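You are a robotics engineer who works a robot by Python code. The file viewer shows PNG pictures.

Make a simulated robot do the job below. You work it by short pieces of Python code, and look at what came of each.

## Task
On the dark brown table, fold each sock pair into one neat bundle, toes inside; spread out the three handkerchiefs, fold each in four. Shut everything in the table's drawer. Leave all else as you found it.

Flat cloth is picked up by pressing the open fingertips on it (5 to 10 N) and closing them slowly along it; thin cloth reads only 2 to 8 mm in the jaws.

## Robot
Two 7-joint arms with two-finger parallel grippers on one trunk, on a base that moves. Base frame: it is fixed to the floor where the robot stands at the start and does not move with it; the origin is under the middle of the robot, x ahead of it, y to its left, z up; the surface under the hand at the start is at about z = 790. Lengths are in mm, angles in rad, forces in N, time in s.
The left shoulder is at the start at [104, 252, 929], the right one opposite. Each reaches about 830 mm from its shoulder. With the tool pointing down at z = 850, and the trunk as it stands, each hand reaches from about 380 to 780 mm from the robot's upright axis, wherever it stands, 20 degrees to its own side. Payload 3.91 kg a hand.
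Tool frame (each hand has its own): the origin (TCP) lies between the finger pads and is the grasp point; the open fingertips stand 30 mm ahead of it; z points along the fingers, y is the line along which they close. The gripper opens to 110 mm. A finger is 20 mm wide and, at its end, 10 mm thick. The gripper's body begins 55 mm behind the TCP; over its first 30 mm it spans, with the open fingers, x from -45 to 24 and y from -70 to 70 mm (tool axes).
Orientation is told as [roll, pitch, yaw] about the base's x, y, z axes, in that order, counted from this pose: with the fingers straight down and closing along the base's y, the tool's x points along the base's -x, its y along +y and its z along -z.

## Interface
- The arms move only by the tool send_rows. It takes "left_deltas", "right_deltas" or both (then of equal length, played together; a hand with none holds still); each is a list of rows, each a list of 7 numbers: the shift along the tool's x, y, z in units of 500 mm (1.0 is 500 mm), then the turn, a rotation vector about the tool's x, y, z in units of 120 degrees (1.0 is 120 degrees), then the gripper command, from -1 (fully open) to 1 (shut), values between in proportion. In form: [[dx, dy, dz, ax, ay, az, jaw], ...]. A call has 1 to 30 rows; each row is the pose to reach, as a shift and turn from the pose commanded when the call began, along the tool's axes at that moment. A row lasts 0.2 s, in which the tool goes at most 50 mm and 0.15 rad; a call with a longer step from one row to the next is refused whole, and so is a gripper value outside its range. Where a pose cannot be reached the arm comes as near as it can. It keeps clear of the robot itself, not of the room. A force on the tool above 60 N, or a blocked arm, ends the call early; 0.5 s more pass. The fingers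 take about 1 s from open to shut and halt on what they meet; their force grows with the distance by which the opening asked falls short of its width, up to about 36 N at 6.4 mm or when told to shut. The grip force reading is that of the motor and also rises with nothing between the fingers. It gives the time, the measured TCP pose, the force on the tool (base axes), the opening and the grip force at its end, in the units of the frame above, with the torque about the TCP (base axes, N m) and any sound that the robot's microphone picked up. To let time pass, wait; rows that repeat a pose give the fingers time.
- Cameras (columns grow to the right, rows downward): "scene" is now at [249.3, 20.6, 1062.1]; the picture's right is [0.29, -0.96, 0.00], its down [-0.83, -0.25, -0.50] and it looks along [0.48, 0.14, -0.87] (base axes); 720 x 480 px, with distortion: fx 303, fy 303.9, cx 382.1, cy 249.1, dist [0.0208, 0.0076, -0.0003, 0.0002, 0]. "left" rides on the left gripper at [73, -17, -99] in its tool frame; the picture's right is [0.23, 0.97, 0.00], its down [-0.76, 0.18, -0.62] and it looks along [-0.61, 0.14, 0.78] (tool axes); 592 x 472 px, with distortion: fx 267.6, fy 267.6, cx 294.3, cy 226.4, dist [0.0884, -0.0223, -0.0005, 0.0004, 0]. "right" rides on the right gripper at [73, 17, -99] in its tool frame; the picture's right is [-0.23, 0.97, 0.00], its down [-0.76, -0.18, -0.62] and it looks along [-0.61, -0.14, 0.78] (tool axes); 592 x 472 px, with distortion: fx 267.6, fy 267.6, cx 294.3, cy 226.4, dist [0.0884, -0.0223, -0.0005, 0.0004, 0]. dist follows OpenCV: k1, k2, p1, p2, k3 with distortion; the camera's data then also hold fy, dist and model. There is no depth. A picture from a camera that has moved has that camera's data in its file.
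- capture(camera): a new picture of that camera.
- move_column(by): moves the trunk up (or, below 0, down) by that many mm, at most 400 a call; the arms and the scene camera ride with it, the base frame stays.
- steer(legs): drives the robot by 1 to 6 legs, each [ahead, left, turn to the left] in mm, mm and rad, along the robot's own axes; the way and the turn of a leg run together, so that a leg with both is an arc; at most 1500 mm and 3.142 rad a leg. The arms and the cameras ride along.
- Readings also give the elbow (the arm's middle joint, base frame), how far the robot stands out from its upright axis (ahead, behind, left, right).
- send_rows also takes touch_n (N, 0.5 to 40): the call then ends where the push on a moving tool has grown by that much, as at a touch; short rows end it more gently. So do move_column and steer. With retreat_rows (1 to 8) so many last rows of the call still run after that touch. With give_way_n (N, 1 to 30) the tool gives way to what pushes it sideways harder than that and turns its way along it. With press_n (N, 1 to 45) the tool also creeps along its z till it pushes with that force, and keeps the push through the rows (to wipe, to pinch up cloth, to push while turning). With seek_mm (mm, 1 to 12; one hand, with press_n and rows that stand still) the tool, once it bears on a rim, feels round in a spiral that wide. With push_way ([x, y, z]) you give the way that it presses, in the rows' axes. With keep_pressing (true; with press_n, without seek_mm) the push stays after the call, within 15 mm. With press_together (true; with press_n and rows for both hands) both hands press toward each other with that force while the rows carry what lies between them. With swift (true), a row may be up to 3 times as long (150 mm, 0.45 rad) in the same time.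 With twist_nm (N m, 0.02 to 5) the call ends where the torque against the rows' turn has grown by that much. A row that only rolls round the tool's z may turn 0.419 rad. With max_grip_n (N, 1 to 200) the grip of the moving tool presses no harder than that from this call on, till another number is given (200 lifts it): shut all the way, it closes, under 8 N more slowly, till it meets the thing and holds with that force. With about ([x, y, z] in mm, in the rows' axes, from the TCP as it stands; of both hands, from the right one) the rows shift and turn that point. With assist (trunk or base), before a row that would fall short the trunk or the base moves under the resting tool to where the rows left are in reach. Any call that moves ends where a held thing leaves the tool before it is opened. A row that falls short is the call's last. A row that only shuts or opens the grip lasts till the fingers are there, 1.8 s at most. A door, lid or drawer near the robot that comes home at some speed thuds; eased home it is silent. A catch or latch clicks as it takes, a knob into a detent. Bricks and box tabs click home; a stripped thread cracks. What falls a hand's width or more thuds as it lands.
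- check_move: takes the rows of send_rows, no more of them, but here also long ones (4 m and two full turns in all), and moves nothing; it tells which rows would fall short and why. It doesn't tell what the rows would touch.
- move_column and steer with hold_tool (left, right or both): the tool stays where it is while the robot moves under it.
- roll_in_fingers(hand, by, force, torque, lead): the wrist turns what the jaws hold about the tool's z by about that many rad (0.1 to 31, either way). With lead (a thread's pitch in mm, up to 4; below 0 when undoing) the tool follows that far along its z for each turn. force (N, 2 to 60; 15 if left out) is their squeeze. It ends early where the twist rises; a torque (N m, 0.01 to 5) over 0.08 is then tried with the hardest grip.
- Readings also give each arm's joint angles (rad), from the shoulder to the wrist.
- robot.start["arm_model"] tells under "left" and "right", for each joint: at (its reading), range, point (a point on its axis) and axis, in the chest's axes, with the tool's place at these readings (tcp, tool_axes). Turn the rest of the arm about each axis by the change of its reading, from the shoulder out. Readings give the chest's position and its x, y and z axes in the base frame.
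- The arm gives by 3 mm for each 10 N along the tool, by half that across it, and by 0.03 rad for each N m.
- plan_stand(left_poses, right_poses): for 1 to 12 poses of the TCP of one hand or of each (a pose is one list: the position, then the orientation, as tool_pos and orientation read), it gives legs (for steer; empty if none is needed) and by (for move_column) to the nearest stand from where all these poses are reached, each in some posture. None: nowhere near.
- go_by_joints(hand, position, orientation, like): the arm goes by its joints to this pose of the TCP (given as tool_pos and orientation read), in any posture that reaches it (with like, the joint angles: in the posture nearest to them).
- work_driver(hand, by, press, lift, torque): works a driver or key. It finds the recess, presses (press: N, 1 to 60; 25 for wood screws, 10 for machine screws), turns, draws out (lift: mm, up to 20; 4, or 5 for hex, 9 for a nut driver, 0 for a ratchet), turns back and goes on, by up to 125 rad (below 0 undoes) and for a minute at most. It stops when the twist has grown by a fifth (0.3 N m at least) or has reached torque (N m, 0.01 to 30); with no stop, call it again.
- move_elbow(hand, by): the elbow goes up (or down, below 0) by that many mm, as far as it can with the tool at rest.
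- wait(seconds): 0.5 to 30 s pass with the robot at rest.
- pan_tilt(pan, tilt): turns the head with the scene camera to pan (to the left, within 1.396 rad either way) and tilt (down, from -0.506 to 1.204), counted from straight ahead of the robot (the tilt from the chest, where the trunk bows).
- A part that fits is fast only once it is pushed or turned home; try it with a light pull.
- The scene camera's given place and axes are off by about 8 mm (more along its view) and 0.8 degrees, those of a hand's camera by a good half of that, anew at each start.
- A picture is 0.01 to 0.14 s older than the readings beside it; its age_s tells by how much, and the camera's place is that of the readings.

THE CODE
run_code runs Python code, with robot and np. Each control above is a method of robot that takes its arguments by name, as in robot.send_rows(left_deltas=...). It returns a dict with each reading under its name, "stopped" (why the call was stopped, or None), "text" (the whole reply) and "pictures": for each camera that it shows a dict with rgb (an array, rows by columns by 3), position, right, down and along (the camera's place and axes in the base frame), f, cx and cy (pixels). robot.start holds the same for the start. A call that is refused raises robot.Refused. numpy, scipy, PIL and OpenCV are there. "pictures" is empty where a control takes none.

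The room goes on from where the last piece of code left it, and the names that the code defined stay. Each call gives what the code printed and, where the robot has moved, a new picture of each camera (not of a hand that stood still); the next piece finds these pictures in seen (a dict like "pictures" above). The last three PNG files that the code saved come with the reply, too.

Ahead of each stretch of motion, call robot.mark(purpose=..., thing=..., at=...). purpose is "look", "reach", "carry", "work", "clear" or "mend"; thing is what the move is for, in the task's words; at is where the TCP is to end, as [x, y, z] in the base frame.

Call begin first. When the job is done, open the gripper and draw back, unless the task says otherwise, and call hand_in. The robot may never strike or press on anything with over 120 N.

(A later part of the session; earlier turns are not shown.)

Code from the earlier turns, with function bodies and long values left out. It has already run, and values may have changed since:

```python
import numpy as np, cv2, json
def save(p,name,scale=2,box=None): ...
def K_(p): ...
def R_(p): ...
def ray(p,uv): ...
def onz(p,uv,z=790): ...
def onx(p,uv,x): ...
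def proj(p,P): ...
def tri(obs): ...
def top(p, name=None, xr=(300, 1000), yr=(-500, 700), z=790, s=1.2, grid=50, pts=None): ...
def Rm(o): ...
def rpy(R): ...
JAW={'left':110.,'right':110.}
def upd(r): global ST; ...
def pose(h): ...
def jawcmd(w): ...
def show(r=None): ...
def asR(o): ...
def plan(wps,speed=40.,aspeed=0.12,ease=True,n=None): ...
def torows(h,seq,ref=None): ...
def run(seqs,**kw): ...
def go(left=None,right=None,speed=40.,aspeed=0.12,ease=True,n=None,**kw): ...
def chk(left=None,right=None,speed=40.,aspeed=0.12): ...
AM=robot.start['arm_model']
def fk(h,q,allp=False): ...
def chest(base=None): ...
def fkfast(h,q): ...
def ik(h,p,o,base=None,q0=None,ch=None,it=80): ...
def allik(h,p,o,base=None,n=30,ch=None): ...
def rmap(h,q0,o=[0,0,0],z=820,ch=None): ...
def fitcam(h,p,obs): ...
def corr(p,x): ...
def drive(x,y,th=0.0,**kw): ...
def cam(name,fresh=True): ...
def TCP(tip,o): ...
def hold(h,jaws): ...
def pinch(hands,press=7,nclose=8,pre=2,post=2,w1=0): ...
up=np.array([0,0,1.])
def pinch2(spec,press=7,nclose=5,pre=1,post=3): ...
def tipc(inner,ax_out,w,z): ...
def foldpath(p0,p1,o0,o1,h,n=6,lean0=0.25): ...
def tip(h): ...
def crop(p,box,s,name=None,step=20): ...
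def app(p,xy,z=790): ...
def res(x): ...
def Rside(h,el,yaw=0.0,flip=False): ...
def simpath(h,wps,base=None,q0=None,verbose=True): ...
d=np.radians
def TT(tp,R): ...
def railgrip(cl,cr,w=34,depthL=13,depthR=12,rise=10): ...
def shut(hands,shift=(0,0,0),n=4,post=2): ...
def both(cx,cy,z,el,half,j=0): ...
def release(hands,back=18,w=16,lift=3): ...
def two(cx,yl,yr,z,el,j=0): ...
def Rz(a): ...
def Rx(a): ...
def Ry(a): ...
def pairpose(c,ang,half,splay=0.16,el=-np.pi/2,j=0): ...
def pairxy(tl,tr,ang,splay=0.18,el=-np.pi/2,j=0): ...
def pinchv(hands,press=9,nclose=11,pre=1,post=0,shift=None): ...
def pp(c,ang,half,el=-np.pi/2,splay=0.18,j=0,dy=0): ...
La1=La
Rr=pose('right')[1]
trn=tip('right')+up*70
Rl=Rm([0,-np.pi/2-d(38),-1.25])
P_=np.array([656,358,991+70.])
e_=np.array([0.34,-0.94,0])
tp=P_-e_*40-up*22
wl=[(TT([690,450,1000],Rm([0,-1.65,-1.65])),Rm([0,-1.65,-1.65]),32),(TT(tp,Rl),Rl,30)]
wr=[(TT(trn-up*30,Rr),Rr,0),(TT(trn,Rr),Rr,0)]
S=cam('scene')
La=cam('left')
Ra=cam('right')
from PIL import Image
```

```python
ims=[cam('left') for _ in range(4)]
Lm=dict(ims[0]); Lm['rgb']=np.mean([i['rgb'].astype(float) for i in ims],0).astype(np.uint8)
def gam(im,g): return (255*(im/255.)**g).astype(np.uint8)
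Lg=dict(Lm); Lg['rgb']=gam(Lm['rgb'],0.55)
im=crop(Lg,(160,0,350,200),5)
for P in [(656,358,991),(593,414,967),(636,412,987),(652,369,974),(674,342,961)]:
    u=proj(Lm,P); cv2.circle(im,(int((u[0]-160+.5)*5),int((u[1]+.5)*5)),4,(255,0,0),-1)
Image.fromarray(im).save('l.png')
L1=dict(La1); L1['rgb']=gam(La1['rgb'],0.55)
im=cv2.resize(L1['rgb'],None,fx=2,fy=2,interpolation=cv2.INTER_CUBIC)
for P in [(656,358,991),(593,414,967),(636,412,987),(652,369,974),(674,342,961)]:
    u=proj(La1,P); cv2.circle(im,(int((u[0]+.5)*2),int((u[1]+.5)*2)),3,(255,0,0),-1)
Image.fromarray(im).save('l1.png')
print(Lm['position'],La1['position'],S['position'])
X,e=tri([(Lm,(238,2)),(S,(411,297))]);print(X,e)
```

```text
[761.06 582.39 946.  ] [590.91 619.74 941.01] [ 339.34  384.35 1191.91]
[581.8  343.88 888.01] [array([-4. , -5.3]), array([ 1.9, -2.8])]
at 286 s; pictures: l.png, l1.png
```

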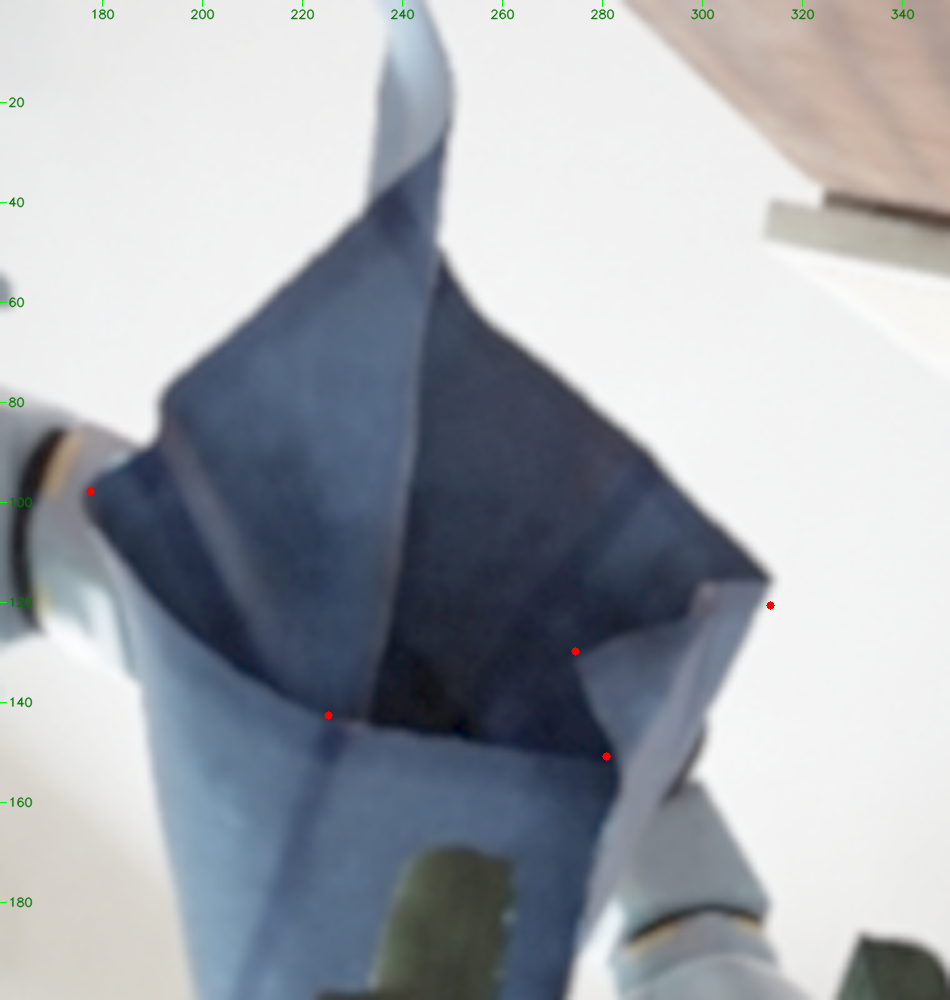

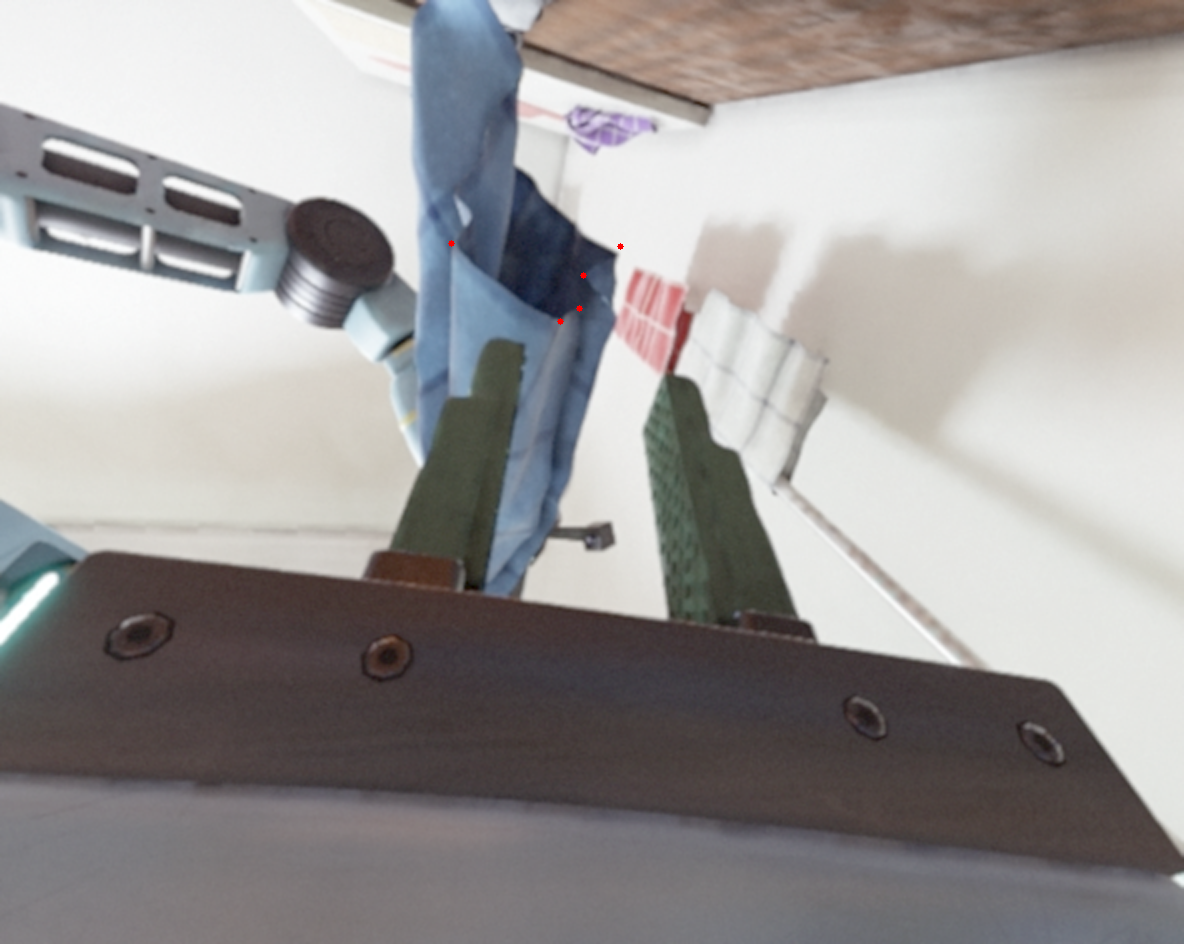

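```python
n=np.array
def unit(v): v=np.array(v,float); return v/np.linalg.norm(v)
Pc=n([656,358,991.]); Ec=n([636,412,987.]); Ac=tip('right')
v0=unit(Ec-Pc); u0=unit(Ac-Pc); u0=unit(u0-v0*(u0@v0)); n0=np.cross(v0,u0)
print(u0,v0,n0)
def Rgrip(yaw,el,sgn=1):
    f=n([np.cos(el)*np.cos(yaw),np.cos(el)*np.sin(yaw),np.sin(el)])
    y=unit(n0-f*(n0@f))*sgn; return np.c_[np.cross(y,f),y,f]
pl,Rl=pose('left'); print('cur y',Rl[:,1],'x',Rl[:,0])
G0=Pc+v0*28
for dz in (0,70,130):
  for yaw in (-1.3,-1.6,-1.9,-2.2):
    for el in (25,35,45):
        R=Rgrip(yaw,d(el),1 if Rl[:,1]@n0>0 else -1); f=R[:,2]
        tp=G0+[0,0,dz]+f*22
        q,w=simpath('left',[(TT(tp-f*50,R),R),(TT(tp,R),R)],verbose=False)
        q2,e,pts=ik('left',TT(tp,R),R,None,q)
        print(dz,yaw,el,'err',round(w,1),'f(u,v,n)',np.round([f@u0,f@v0,f@n0],2),'q',q.round(2),'elb',pts[3].round(),'wr',pts[5].round())
```

```text
[-0.1   0.04  0.99] [-0.35  0.94 -0.07] [0.93 0.35 0.08]
cur y [ 0.89 -0.46  0.  ] x [ 0.1   0.19 -0.98]
0 -1.3 25 err 0.1 f(u,v,n) [ 0.36 -0.93 -0.05] q [ 1.27  0.46 -0.75  1.85  2.54 -0.37 -1.65] elb [400. 769. 799.] wr [598. 557. 905.]
0 -1.3 35 err 0.1 f(u,v,n) [ 0.52 -0.85 -0.03] q [ 1.15  0.31 -0.63  1.78  2.65 -0.5  -1.87] elb [381. 724. 764.] wr [603. 540. 875.]
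0 -1.3 45 err 0.1 f(u,v,n) [ 0.66 -0.75 -0.01] q [ 1.08  0.17 -0.55  1.69  2.74 -0.64 -2.04] elb [367. 680. 745.] wr [609. 519. 849.]
0 -1.6 25 err 0.1 f(u,v,n) [ 0.39 -0.87 -0.31] q [ 1.36  0.41 -0.74  1.64  2.64 -0.77 -1.73] elb [424. 752. 814.] wr [652. 564. 905.]
0 -1.6 35 err 0.1 f(u,v,n) [ 0.54 -0.8  -0.26] q [ 1.27  0.3  -0.65  1.58  2.72 -0.83 -1.91] elb [411. 719. 787.] wr [651. 546. 875.]
0 -1.6 45 err 0.1 f(u,v,n) [ 0.68 -0.7  -0.21] q [ 1.2   0.19 -0.59  1.52  2.79 -0.92 -2.06] elb [399. 684. 768.] wr [650. 524. 849.]
0 -1.9 25 err 0.1 f(u,v,n) [ 0.42 -0.73 -0.54] q [ 1.47  0.31 -0.75  1.37  2.7  -1.16 -1.84] elb [454. 720. 835.] wr [704. 554. 905.]
0 -1.9 35 err 0.0 f(u,v,n) [ 0.57 -0.67 -0.47] q [ 1.39  0.23 -0.68  1.34  2.76 -1.18 -1.99] elb [441. 695. 811.] wr [699. 538. 875.]
0 -1.9 45 err 0.1 f(u,v,n) [ 0.7  -0.6  -0.39] q [ 1.31  0.13 -0.6   1.31  2.8  -1.22 -2.11] elb [427. 665. 791.] wr [692. 517. 849.]
0 -2.2 25 err 0.0 f(u,v,n) [ 0.45 -0.53 -0.72] q [ 1.59  0.17 -0.76  1.05  2.73 -1.55 -2.01] elb [482. 672. 863.] wr [752. 529. 905.]
0 -2.2 35 err 0.0 f(u,v,n) [ 0.59 -0.49 -0.64] q [ 1.51  0.11 -0.68  1.05  2.79 -1.54 -2.14] elb [469. 656. 841.] wr [742. 515. 876.]
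0 -2.2 45 err 0.0 f(u,v,n) [ 0.72 -0.44 -0.53] q [ 1.42  0.03 -0.58  1.06  2.81 -1.53 -2.21] elb [453. 633. 818.] wr [729. 497. 849.]
70 -1.3 25 err 0.1 f(u,v,n) [ 0.36 -0.93 -0.05] q [ 1.46  0.52 -0.81  1.91  2.5  -0.24 -1.44] elb [433. 784. 846.] wr [598. 557. 975.]
70 -1.3 35 err 0.1 f(u,v,n) [ 0.52 -0.85 -0.03] q [ 1.3   0.35 -0.66  1.86  2.61 -0.35 -1.69] elb [415. 736. 798.] wr [603. 540. 945.]
70 -1.3 45 err 0.1 f(u,v,n) [ 0.66 -0.75 -0.01] q [ 1.19  0.19 -0.55  1.79  2.7  -0.48 -1.9 ] elb [398. 686. 768.] wr [609. 519. 919.]
70 -1.6 25 err 0.1 f(u,v,n) [ 0.39 -0.87 -0.31] q [ 1.49  0.43 -0.74  1.69  2.62 -0.67 -1.58] elb [448. 758. 848.] wr [652. 564. 975.]
70 -1.6 35 err 0.1 f(u,v,n) [ 0.54 -0.8  -0.26] q [ 1.38  0.32 -0.65  1.66  2.7  -0.71 -1.77] elb [436. 725. 815.] wr [651. 546. 945.]
70 -1.6 45 err 0.1 f(u,v,n) [ 0.68 -0.7  -0.21] q [ 1.29  0.2  -0.57  1.62  2.77 -0.77 -1.94] elb [423. 687. 789.] wr [650. 524. 919.]
70 -1.9 25 err 0.0 f(u,v,n) [ 0.42 -0.73 -0.54] q [ 1.57  0.32 -0.73  1.43  2.71 -1.07 -1.71] elb [472. 723. 864.] wr [704. 554. 975.]
70 -1.9 35 err 0.0 f(u,v,n) [ 0.57 -0.67 -0.47] q [ 1.48  0.24 -0.66  1.43  2.76 -1.06 -1.88] elb [460. 699. 836.] wr [699. 538. 945.]
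70 -1.9 45 err 0.3 f(u,v,n) [ 0.7  -0.6  -0.39] q [ 1.39  0.14 -0.57  1.41  2.8  -1.07 -2.  ] elb [445. 668. 810.] wr [691. 517. 919.]
70 -2.2 25 err 0.0 f(u,v,n) [ 0.45 -0.53 -0.72] q [ 1.68  0.17 -0.72  1.13  2.75 -1.46 -1.89] elb [494. 676. 889.] wr [752. 529. 975.]
70 -2.2 35 err 0.0 f(u,v,n) [ 0.59 -0.49 -0.64] q [ 1.58  0.12 -0.65  1.15  2.81 -1.42 -2.03] elb [482. 660. 863.] wr [742. 515. 946.]
70 -2.2 45 err 0.1 f(u,v,n) [ 0.72 -0.44 -0.53] q [ 1.48  0.03 -0.54  1.18  2.81 -1.39 -2.1 ] elb [465. 634. 834.] wr [729. 497. 919.]
130 -1.3 25 err 0.1 f(u,v,n) [ 0.36 -0.93 -0.05] q [ 1.65  0.56 -0.88  1.93  2.48 -0.15 -1.26] elb [458. 795. 898.] wr [ 598.  557. 1035.]
130 -1.3 35 err 0.1 f(u,v,n) [ 0.52 -0.85 -0.03] q [ 1.46  0.39 -0.7   1.89  2.58 -0.23 -1.53] elb [446. 747. 838.] wr [ 603.  540. 1005.]
130 -1.3 45 err 0.1 f(u,v,n) [ 0.66 -0.75 -0.01] q [ 1.33  0.21 -0.57  1.84  2.66 -0.34 -1.77] elb [429. 692. 797.] wr [609. 519. 979.]
130 -1.6 25 err 0.1 f(u,v,n) [ 0.39 -0.87 -0.31] q [ 1.62  0.44 -0.75  1.71  2.61 -0.61 -1.45] elb [469. 760. 883.] wr [ 652.  564. 1035.]
130 -1.6 35 err 0.1 f(u,v,n) [ 0.54 -0.8  -0.26] q [ 1.5   0.33 -0.65  1.69  2.68 -0.62 -1.65] elb [459. 728. 846.] wr [ 651.  546. 1005.]
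130 -1.6 45 err 0.0 f(u,v,n) [ 0.68 -0.7  -0.21] q [ 1.4   0.2  -0.57  1.66  2.75 -0.65 -1.84] elb [446. 688. 816.] wr [650. 524. 979.]
130 -1.9 25 err 0.0 f(u,v,n) [ 0.42 -0.73 -0.54] q [ 1.68  0.32 -0.72  1.44  2.71 -1.01 -1.61] elb [487. 722. 895.] wr [ 704.  554. 1035.]
130 -1.9 35 err 0.0 f(u,v,n) [ 0.57 -0.67 -0.47] q [ 1.58  0.24 -0.64  1.46  2.76 -0.98 -1.78] elb [477. 699. 863.] wr [ 699.  538. 1005.]
130 -1.9 45 err 0.3 f(u,v,n) [ 0.7  -0.6  -0.39] q [ 1.48  0.14 -0.56  1.46  2.8  -0.97 -1.92] elb [464. 668. 835.] wr [691. 517. 979.]
130 -2.2 25 err 0.0 f(u,v,n) [ 0.45 -0.53 -0.72] q [ 1.77  0.17 -0.7   1.14  2.77 -1.4  -1.8 ] elb [506. 674. 918.] wr [ 752.  529. 1035.]
130 -2.2 35 err 0.0 f(u,v,n) [ 0.59 -0.49 -0.64] q [ 1.67  0.11 -0.61  1.19  2.81 -1.34 -1.94] elb [495. 657. 887.] wr [ 742.  515. 1006.]
130 -2.2 45 err 0.1 f(u,v,n) [ 0.72 -0.44 -0.53] q [ 1.56  0.03 -0.51  1.23  2.8  -1.28 -2.02] elb [479. 632. 857.] wr [729. 497. 979.]
at 286 s; pictures: none, as the robot has not moved
```

```python
sg=1 if Rl[:,1]@n0>0 else -1
RG=Rgrip(-1.65,d(46),sg); f=RG[:,2]
robot.mark(purpose='mend',thing='blue handkerchief',at=list(map(float,TT(Pc+v0*24+u0*14+[0,0,150]-f*50,RG))))
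r=upd(robot.move_column(by=150)); show()
dz=tip('right')-Ac; print(dz)
tp=Pc+dz+v0*24+u0*14
hov=[(TT(tp-f*75+[8,10,0],RG),RG,32),(TT(tp-f*48,RG),RG,30)]
simpath('left',[(a,b) for a,b,c in hov]); c=chk(left=hov)
```

```text
t 288.5 stopped: None base [105.8, 391.4, -0.006] chest [142.0, 387.7, 1184.1]
  left [719.5, 481.4, 1185.3] [0.217, -1.312, -2.262] F [-0.3, -0.1, 0.6] w 34.4 g 0.1 elb [494.9, 645.9, 1201.0] q [1.963, 0.073, -0.548, 0.223, 1.939, -2.016, -1.538]
  right [649.4, 321.7, 1361.6] [-1.314, -0.004, -2.864] F [-0.9, 1.2, -0.5] w 1.7 g 36.2 elb [491.0, 110.0, 1185.0] q [1.902, 0.089, -0.222, 1.007, 1.831, -1.81, -2.251]
[  0.94  -0.5  148.96]
   left [ 661.  463. 1077.] err 0.1 dq 0.37 q [ 0.96 -0.06 -0.04  1.19  2.34 -1.44 -1.81] elb [365. 617. 912.] wr [671. 595. 940.]
   left [ 652.  434. 1096.] err 0.0 dq 0.04 q [ 0.94 -0.1  -0.08  1.28  2.31 -1.36 -1.79] elb [360. 602. 909.] wr [662. 566. 959.]
13 rows: every row is in reach
at 289 s; pictures: scene, right, left
```

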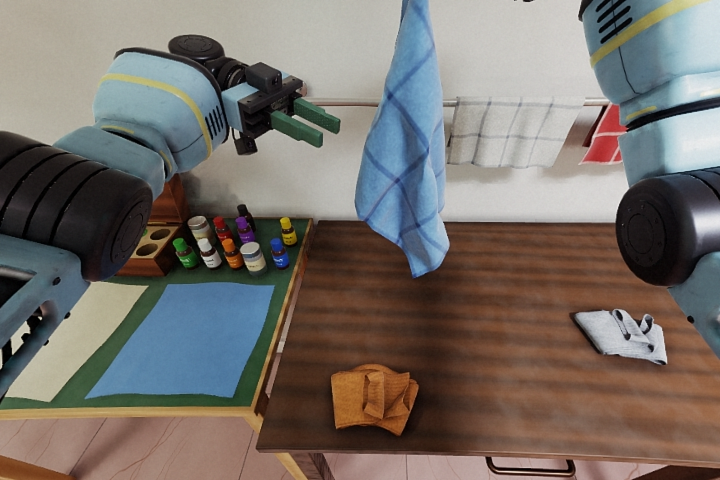

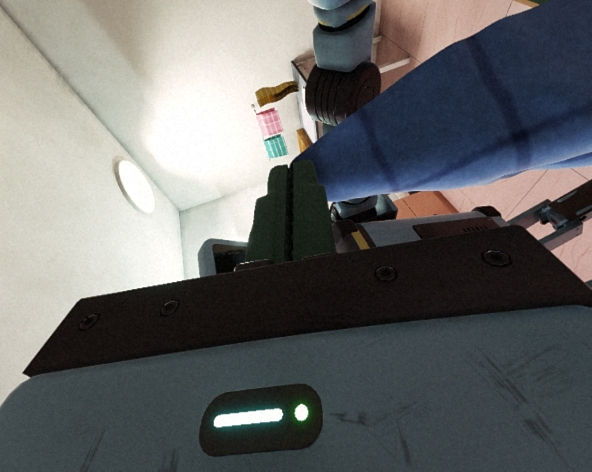

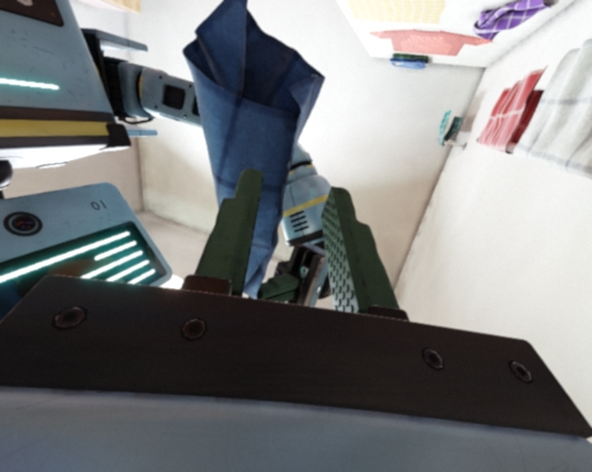

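```python
Sb=cam('scene'); Lb=cam('left')
robot.mark(purpose='mend',thing='blue handkerchief',at=list(map(float,hov[1][0])))
r=go(left=hov,speed=25,aspeed=0.09); show()
robot.wait(seconds=0.5)
def avg(name,k=3):
    ims=[cam(name) for _ in range(k)]; m=dict(ims[-1]); m['rgb']=np.mean([i['rgb'].astype(float) for i in ims],0).astype(np.uint8); return m
Lc=avg('left'); Sc=cam('scene')
def view(p,name,g=0.6,s=2,pts=(),box=None):
    q=dict(p); q['rgb']=gam(p['rgb'],g); H,W=p['rgb'].shape[:2]; box=box or (0,0,W,H)
    im=crop(q,box,s,None,step=20 if s>=3 else 50)
    for P in pts:
        u=proj(p,P); 
        if u[0]>-1e3: cv2.circle(im,(int((u[0]-box[0]+.5)*s),int((u[1]-box[1]+.5)*s)),3,(255,0,0),-1)
    Image.fromarray(im).save(name)
PTS=[n(P)+dz for P in [(656,358,991),(593,414,967),(636,412,987),(652,369,974),(674,342,961)]]
view(Lc,'l.png',pts=PTS+[tp]); view(Sc,'s.png',g=1,pts=PTS+[tp])
```

```text
t 295.6 stopped: None base [105.7, 391.3, -0.006] chest [140.8, 387.8, 1185.3]
  left [650.9, 434.0, 1096.7] [2.8, -0.697, 2.005] F [-0.1, 0.2, 0.3] w 31.5 g 0.0 elb [356.9, 597.1, 911.0] q [0.937, -0.119, -0.056, 1.276, 2.283, -1.37, -1.791]
  right [648.4, 322.0, 1363.1] [-1.312, -0.002, -2.866] F [-0.7, 1.2, -0.4] w 1.7 g 35.5 elb [491.2, 110.0, 1185.8] q [1.901, 0.089, -0.223, 1.009, 1.831, -1.808, -2.251]
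  > left joints allow a turn about the tool's z of: [1.222, -5.061]
at 296 s; pictures: scene, left, l.png, s.png
```

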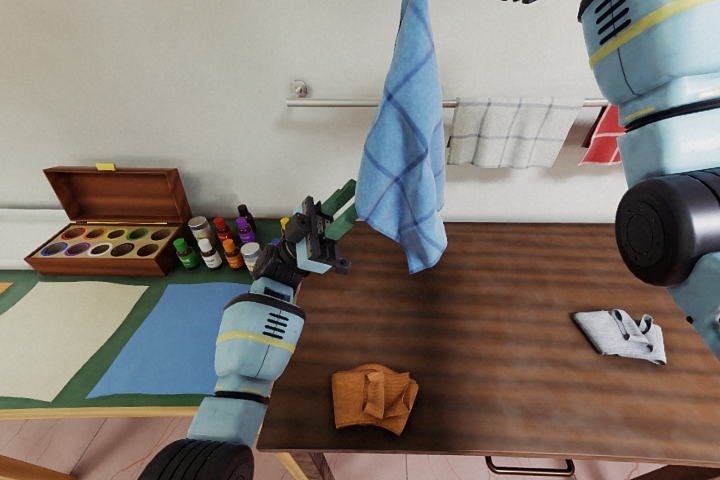

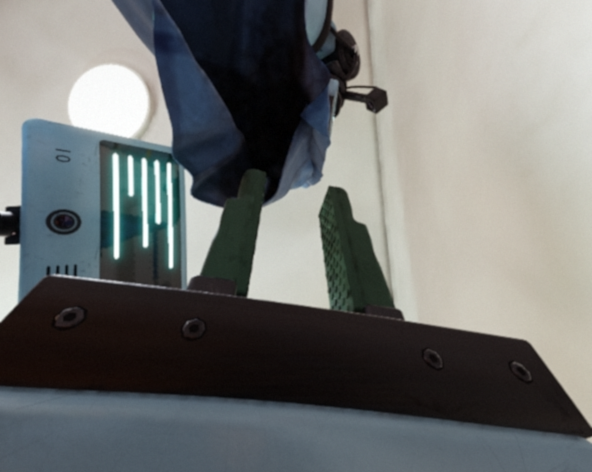

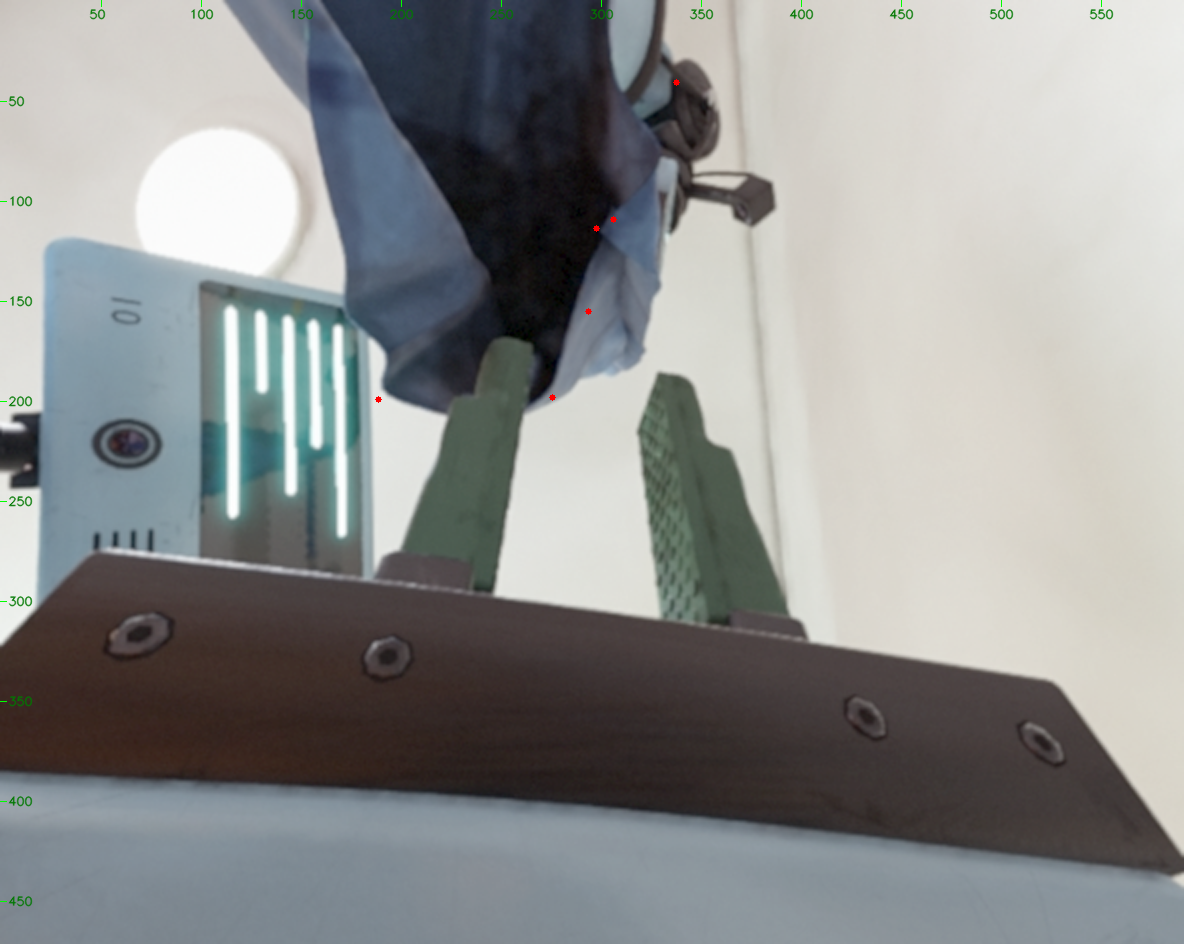

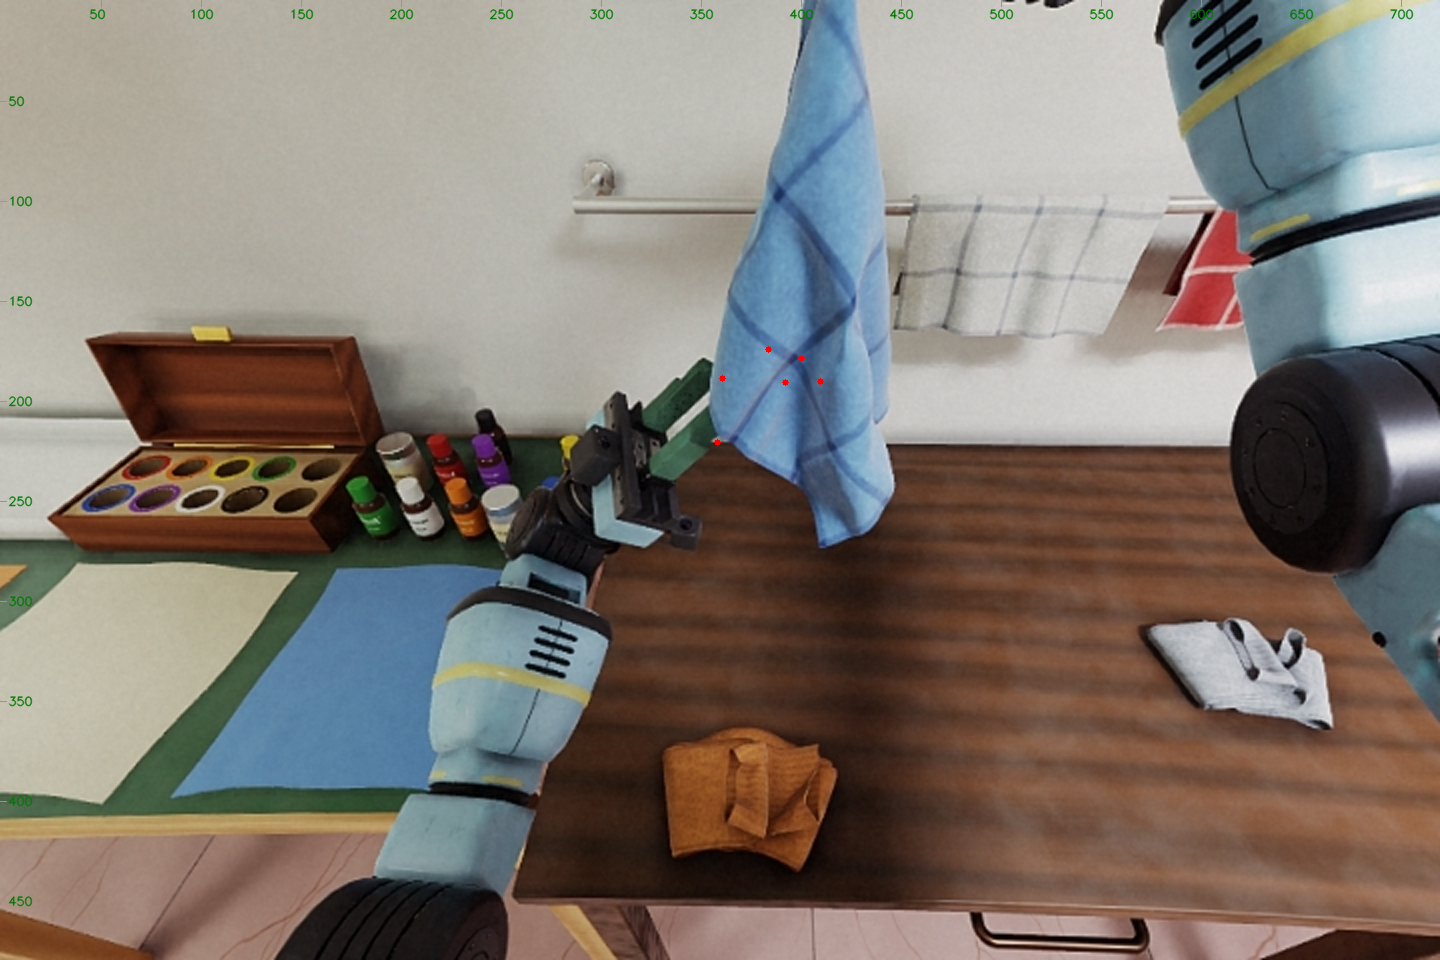

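```python
Lc=avg('left',5)
view(Lc,'l.png',g=0.5,s=6,pts=PTS+[tp],box=(220,40,370,220))
view(Lb,'l1.png',g=0.5,s=6,pts=PTS+[tp],box=(180,0,340,160))
print(Lc['position'],Lb['position'])
```

```text
[663.17 442.82 981.28] [ 755.28  582.9  1137.83]
at 296 s; pictures: l.png, l1.png
```

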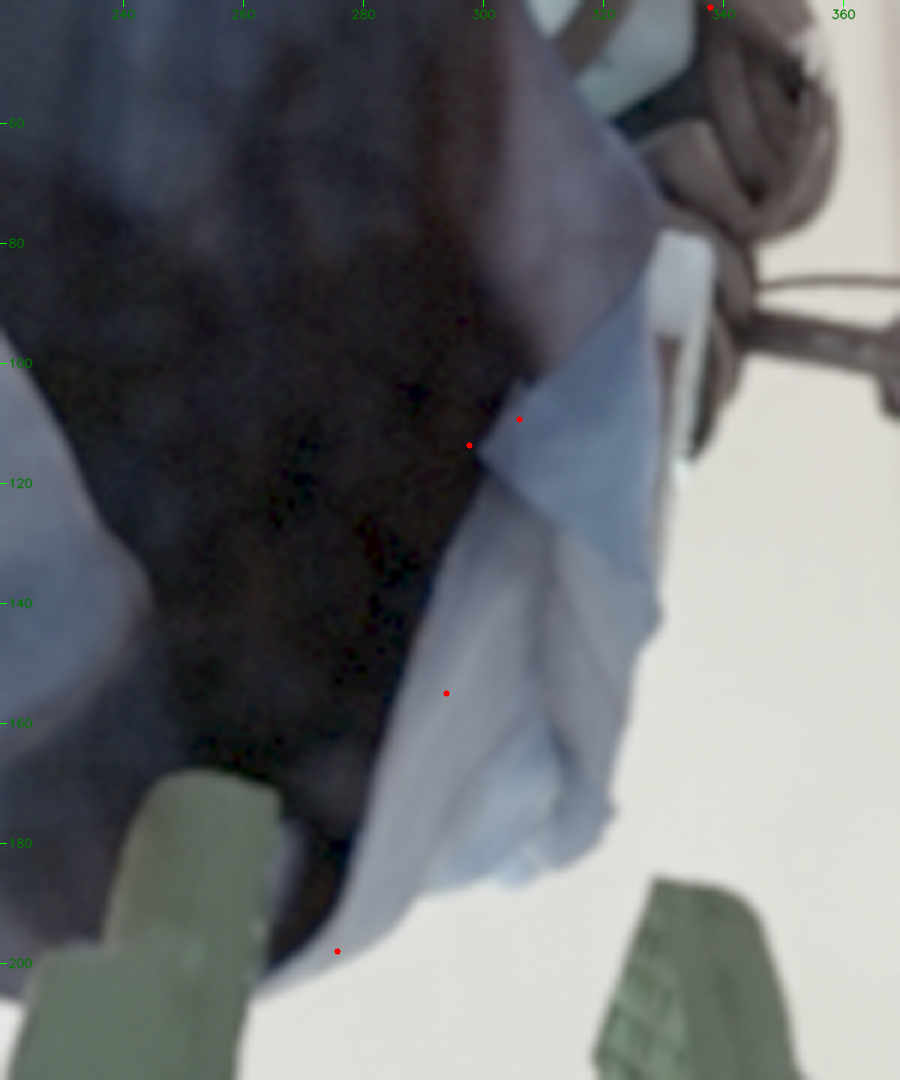

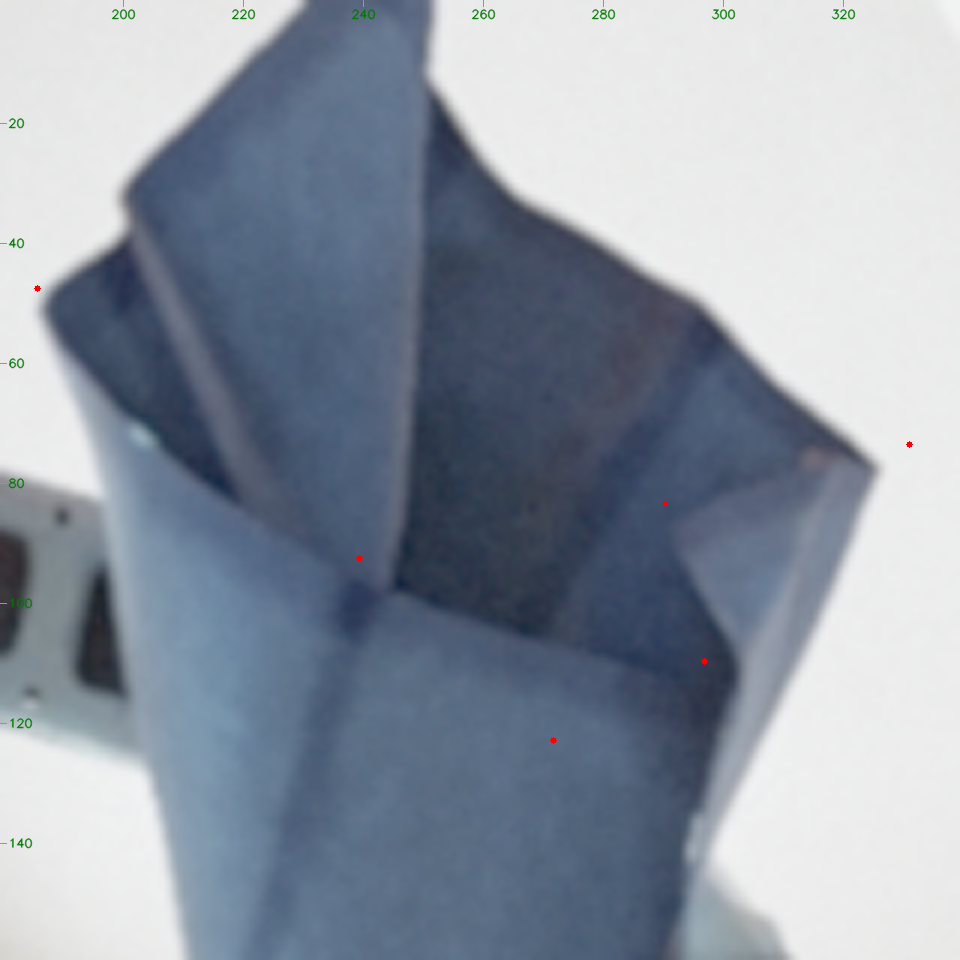

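```python
Q,e=tri([(Lc,(299.5,115)),(Lb,(291.5,88))]);print('Q',Q,e)
P1,e=tri([(Lc,(305.5,103)),(Lb,(304,116))]);print('P',P1,e)
E1,e=tri([(Lc,(276,190)),(Lb,(239,97))]);print('E',E1,e)
T1,e=tri([(Lc,(331,76)),(Lb,(325.5,77.5))]);print('T',T1,e)
T0,e=tri([(Lc,(191,194)),(Lb,(186,51))]);print('T0',T0,e)
# edge curve: intersect Lc edge pixels with Lb edge polyline
polyB=np.array([(186,51),(196,63),(210,77),(225,88),(239,97),(255,101.5),(270,106),(285,110),(300,114.5)],float)
pb=np.array([polyB[i]+(polyB[i+1]-polyB[i])*t for i in range(len(polyB)-1) for t in np.linspace(0,1,20)])
EDGE=[]
for uv in [(300,119),(293,133),(288,147),(284,160),(280,177),(276,190),(270,197),(262,203),(222,206),(205,202)]:
    best=min(((np.abs(np.array(tri([(Lc,uv),(Lb,tuple(b))])[1])).sum(),tuple(b)) for b in pb))
    X=tri([(Lc,uv),(Lb,best[1])])[0]; EDGE.append(X); print(uv,np.round(best[1],1),round(best[0],1),X.round(1))
p,R=pose('left'); print('tool axes',R.T)
for nm,X in [('Q',Q),('P',P1),('E',E1),('T',T1),('T0',T0)]+[('e',x) for x in EDGE]: print(nm,(R.T@(X-tip('left'))).round(1))
```

```text
Q [ 653.88  367.77 1125.79] [array([ 0.3, -0.2]), array([-0.2,  0. ])]
P [ 658.63  350.04 1144.18] [array([ 3.2, -2. ]), array([-2.6,  0. ])]
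E [ 635.52  406.88 1138.66] [array([-2. ,  1.5]), array([2.3, 0.5])]
T [ 673.15  354.2  1114.91] [array([ 3.8, -2.3]), array([-2.7,  0.3])]
T0 [ 593.34  411.04 1117.85] [array([-1.6,  1.4]), array([1.8, 0.8])]
(300, 119) [289.7 111.4] 0.3 [ 652.8  362.  1142.1]
(293, 133) [280.3 108.7] 0.2 [ 648.2  370.6 1141.4]
(288, 147) [271.6 106.4] 0.0 [ 644.8  379.3 1140.8]
(284, 160) [263.7 104.1] 0.3 [ 642.2  387.4 1140.2]
(280, 177) [252.5 100.8] 0.5 [ 639.3  398.1 1139.4]
(276, 190) [243.2  98.2] 0.3 [ 636.7  406.  1138.9]
(270, 197) [235.3  94.6] 0.3 [ 633.1  410.3 1137.7]
(262, 203) [226.5  88.9] 0.5 [ 628.6  414.1 1135.4]
(222, 206) [199.7  66.7] 0.0 [ 608.1  416.3 1125.6]
(205, 202) [192.3  58.6] 0.0 [ 600.2  414.3 1121.6]
tool axes [[ 0.32 -0.7  -0.64]
 [ 0.95  0.2   0.26]
 [-0.05 -0.69  0.72]]
Q [28.4 -3.  36.5]
P [30.4  2.6 61.8]
E [-13.   -9.2  19.8]
T [51.   9.6 37.1]
T0 [-16.2 -53.6   4. ]
e [21.6 -1.1 52.4]
e [14.5 -3.8 46.1]
e [ 7.8 -5.4 39.9]
e [ 1.7 -6.4 34. ]
e [-6.2 -7.2 26.2]
e [-12.2  -8.3  20.5]
e [-15.6 -11.1  16.8]
e [-18.2 -15.2  12.8]
e [-20.1 -36.6   5.2]
e [-18.6 -45.5   4.1]
at 296 s; pictures: none, as the robot has not moved
```

```python
def curve(pA,ptsA,pB,polyB):
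    polyB=np.array(polyB,float); pb=np.array([polyB[i]+(polyB[i+1]-polyB[i])*t for i in range(len(polyB)-1) for t in np.linspace(0,1,25)]); out=[]
    for uv in ptsA:
        best=min(((np.abs(np.array(tri([(pA,uv),(pB,tuple(b))])[1])).sum(),tuple(b)) for b in pb))
        X=tri([(pA,uv),(pB,best[1])])[0]; out.append((X,best[0],best[1]))
    return out
for X,e,b in curve(Lc,[(300,116),(306,122),(312,127),(318,132),(325,138),(329,143),(324,155),(322,174)],Lb,[(291.5,88),(297,98),(303,108),(300,120),(296,135),(291,158),(284,190)]):
    print(np.round(b,1),round(e,1),X.round(1),(R.T@(X-tip('left'))).round(1))
print()
for X,e,b in curve(Lc,[(311,130),(310,145),(311,160),(314,170)],Lb,[(303,108),(300,120),(296,135),(291,158),(284,190),(275,240)]):
    print(np.round(b,1),round(e,1),X.round(1),(R.T@(X-tip('left'))).round(1))
```

```text
[291. 158.] 0.0 [ 650.4  339.3 1182.4] [10.7  2.5 97.2]
[292.9 149.4] 0.0 [ 655.2  349.2 1172.7] [11.6  6.5 83.2]
[294.9  94.2] 0.0 [ 660.3  373.4 1129.8] [24.   5.1 35.2]
[297.3 130. ] 0.0 [ 663.5  365.5 1154.5] [14.6 13.  58.4]
[299.8 102.6] 0.0 [ 667.4  378.3 1134.7] [19.7 14.1 35.1]
[301. 116.] 0.0 [ 669.9  377.9 1143.4] [15.1 18.7 41.5]
[293.1  90.9] 0.0 [ 666.3  390.4 1128.6] [14.8 13.9 22.3]
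[284. 190.] 1.0 [ 665.7  380.  1202.4] [-25.5  30.3  82.9]

[293.5 146.5] 0.1 [ 658.7  357.1 1169. ] [ 9.6 10.5 74.9]
[286.6 178. ] 0.0 [ 656.6  356.5 1197.9] [-9.2 15.8 96.3]
[280.2 210.8] 0.2 [ 655.9  357.9 1230.7] [-31.5  23.9 119. ]
[277.6 225.4] 0.2 [ 658.1  363.8 1243.8] [-43.3  30.4 124.3]
at 296 s; pictures: none, as the robot has not moved
```

```python
p,R=pose('left')
tgt=p+R@n([-1.,-5,49])
robot.mark(purpose='mend',thing='blue handkerchief',at=list(map(float,tgt)))
r=go(left=[(p+R@n([-1.,-5,14]),R,24),(tgt,R,23)],speed=9); show()
Ld=avg('left',3); view(Ld,'l.png',g=0.5,s=4,box=(180,80,420,320))
```

```text
t 297.9 stopped: None base [105.7, 391.3, -0.006] chest [141.0, 387.6, 1184.7]
  left [643.3, 399.6, 1131.6] [2.798, -0.697, 2.005] F [-0.2, 0.2, 0.5] w 23.5 g 0.0 elb [359.0, 580.1, 913.8] q [0.951, -0.164, -0.112, 1.358, 2.246, -1.258, -1.758]
  right [648.3, 321.9, 1363.2] [-1.312, -0.002, -2.866] F [-0.5, 1.2, -0.3] w 1.7 g 36.2 elb [491.2, 110.0, 1185.8] q [1.904, 0.089, -0.223, 1.007, 1.831, -1.808, -2.251]
  > left joints allow a turn about the tool's z of: [1.047, -5.061]
at 298 s; pictures: scene, left, l.png
```

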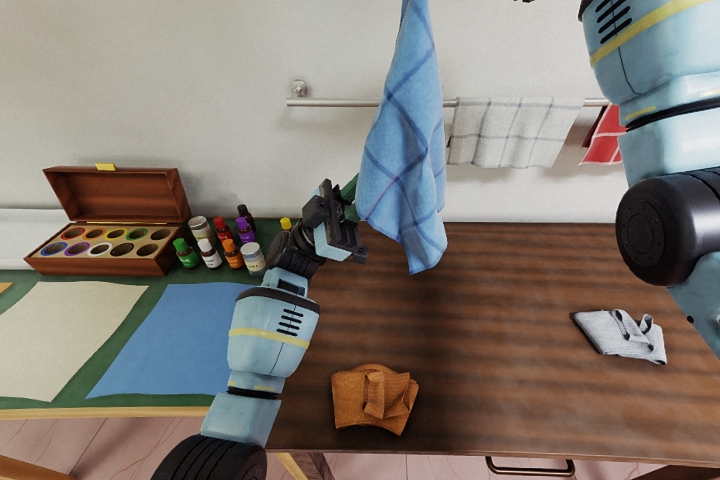

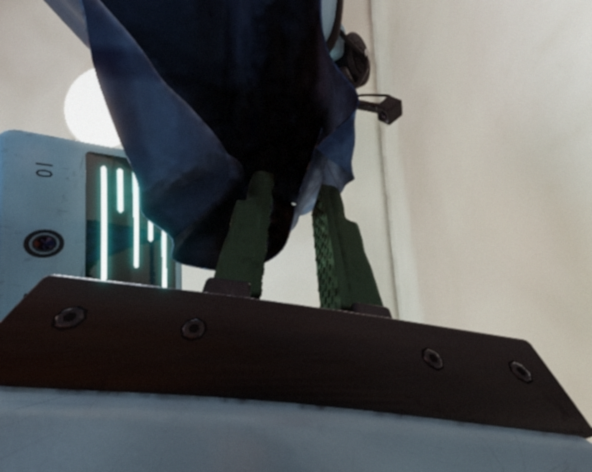

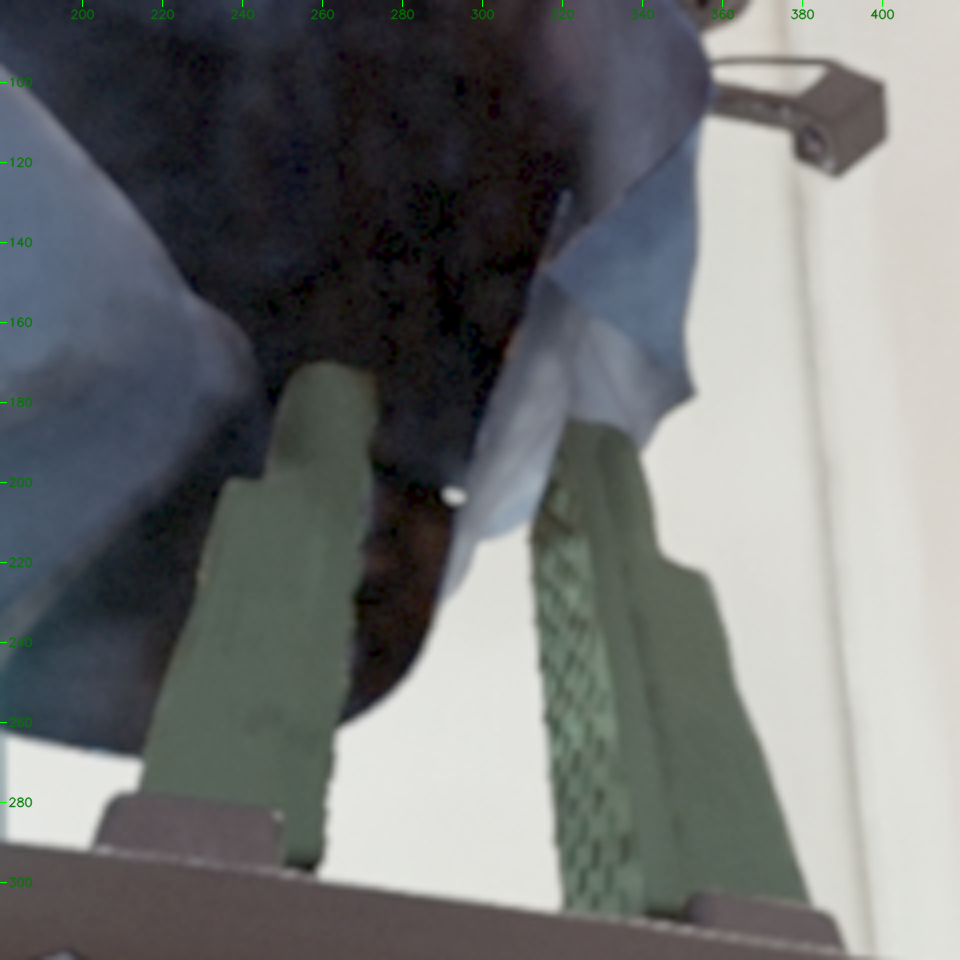

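```python
P2,e=tri([(Lc,(305.5,103)),(Ld,(321,127))]);print('P',P2,e)
p,R=pose('left')
robot.mark(purpose='mend',thing='blue handkerchief',at=list(map(float,p+R@n([3.,0,4]))))
sh=R@n([3.,0,4.5])
r=run({'left':[(p+sh*.6,R,20),(p+sh,R,14),(p+sh,R,7),(p+sh,R,0),(p+sh,R,0),(p+sh,R,0)]}); show()
Le=avg('left',3); view(Le,'l.png',g=0.5,s=4,box=(180,80,420,320))
p,R=pose('left'); print((R.T@(P2-tip('left'))).round(1))
```

```text
P [ 656.83  343.08 1157.45] [array([ 1.1, -0.9]), array([-1.4,  1.1])]
t 299.5 stopped: None base [105.7, 391.3, -0.006] chest [141.0, 387.7, 1184.7]
  left [644.1, 394.4, 1132.5] [2.796, -0.695, 2.007] F [0.2, 0.1, 0.3] w 1.7 g 28.0 elb [360.1, 576.9, 916.0] q [0.955, -0.175, -0.115, 1.351, 2.241, -1.255, -1.765]
  right [648.4, 322.0, 1363.1] [-1.312, -0.002, -2.866] F [-0.6, 1.4, -0.3] w 1.7 g 35.8 elb [491.2, 110.0, 1185.8] q [1.904, 0.089, -0.223, 1.009, 1.831, -1.808, -2.251]
  > left joints allow a turn about the tool's z of: [1.047, -5.061]
[23.9  8.2 22.7]
at 300 s; pictures: scene, left, l.png
```

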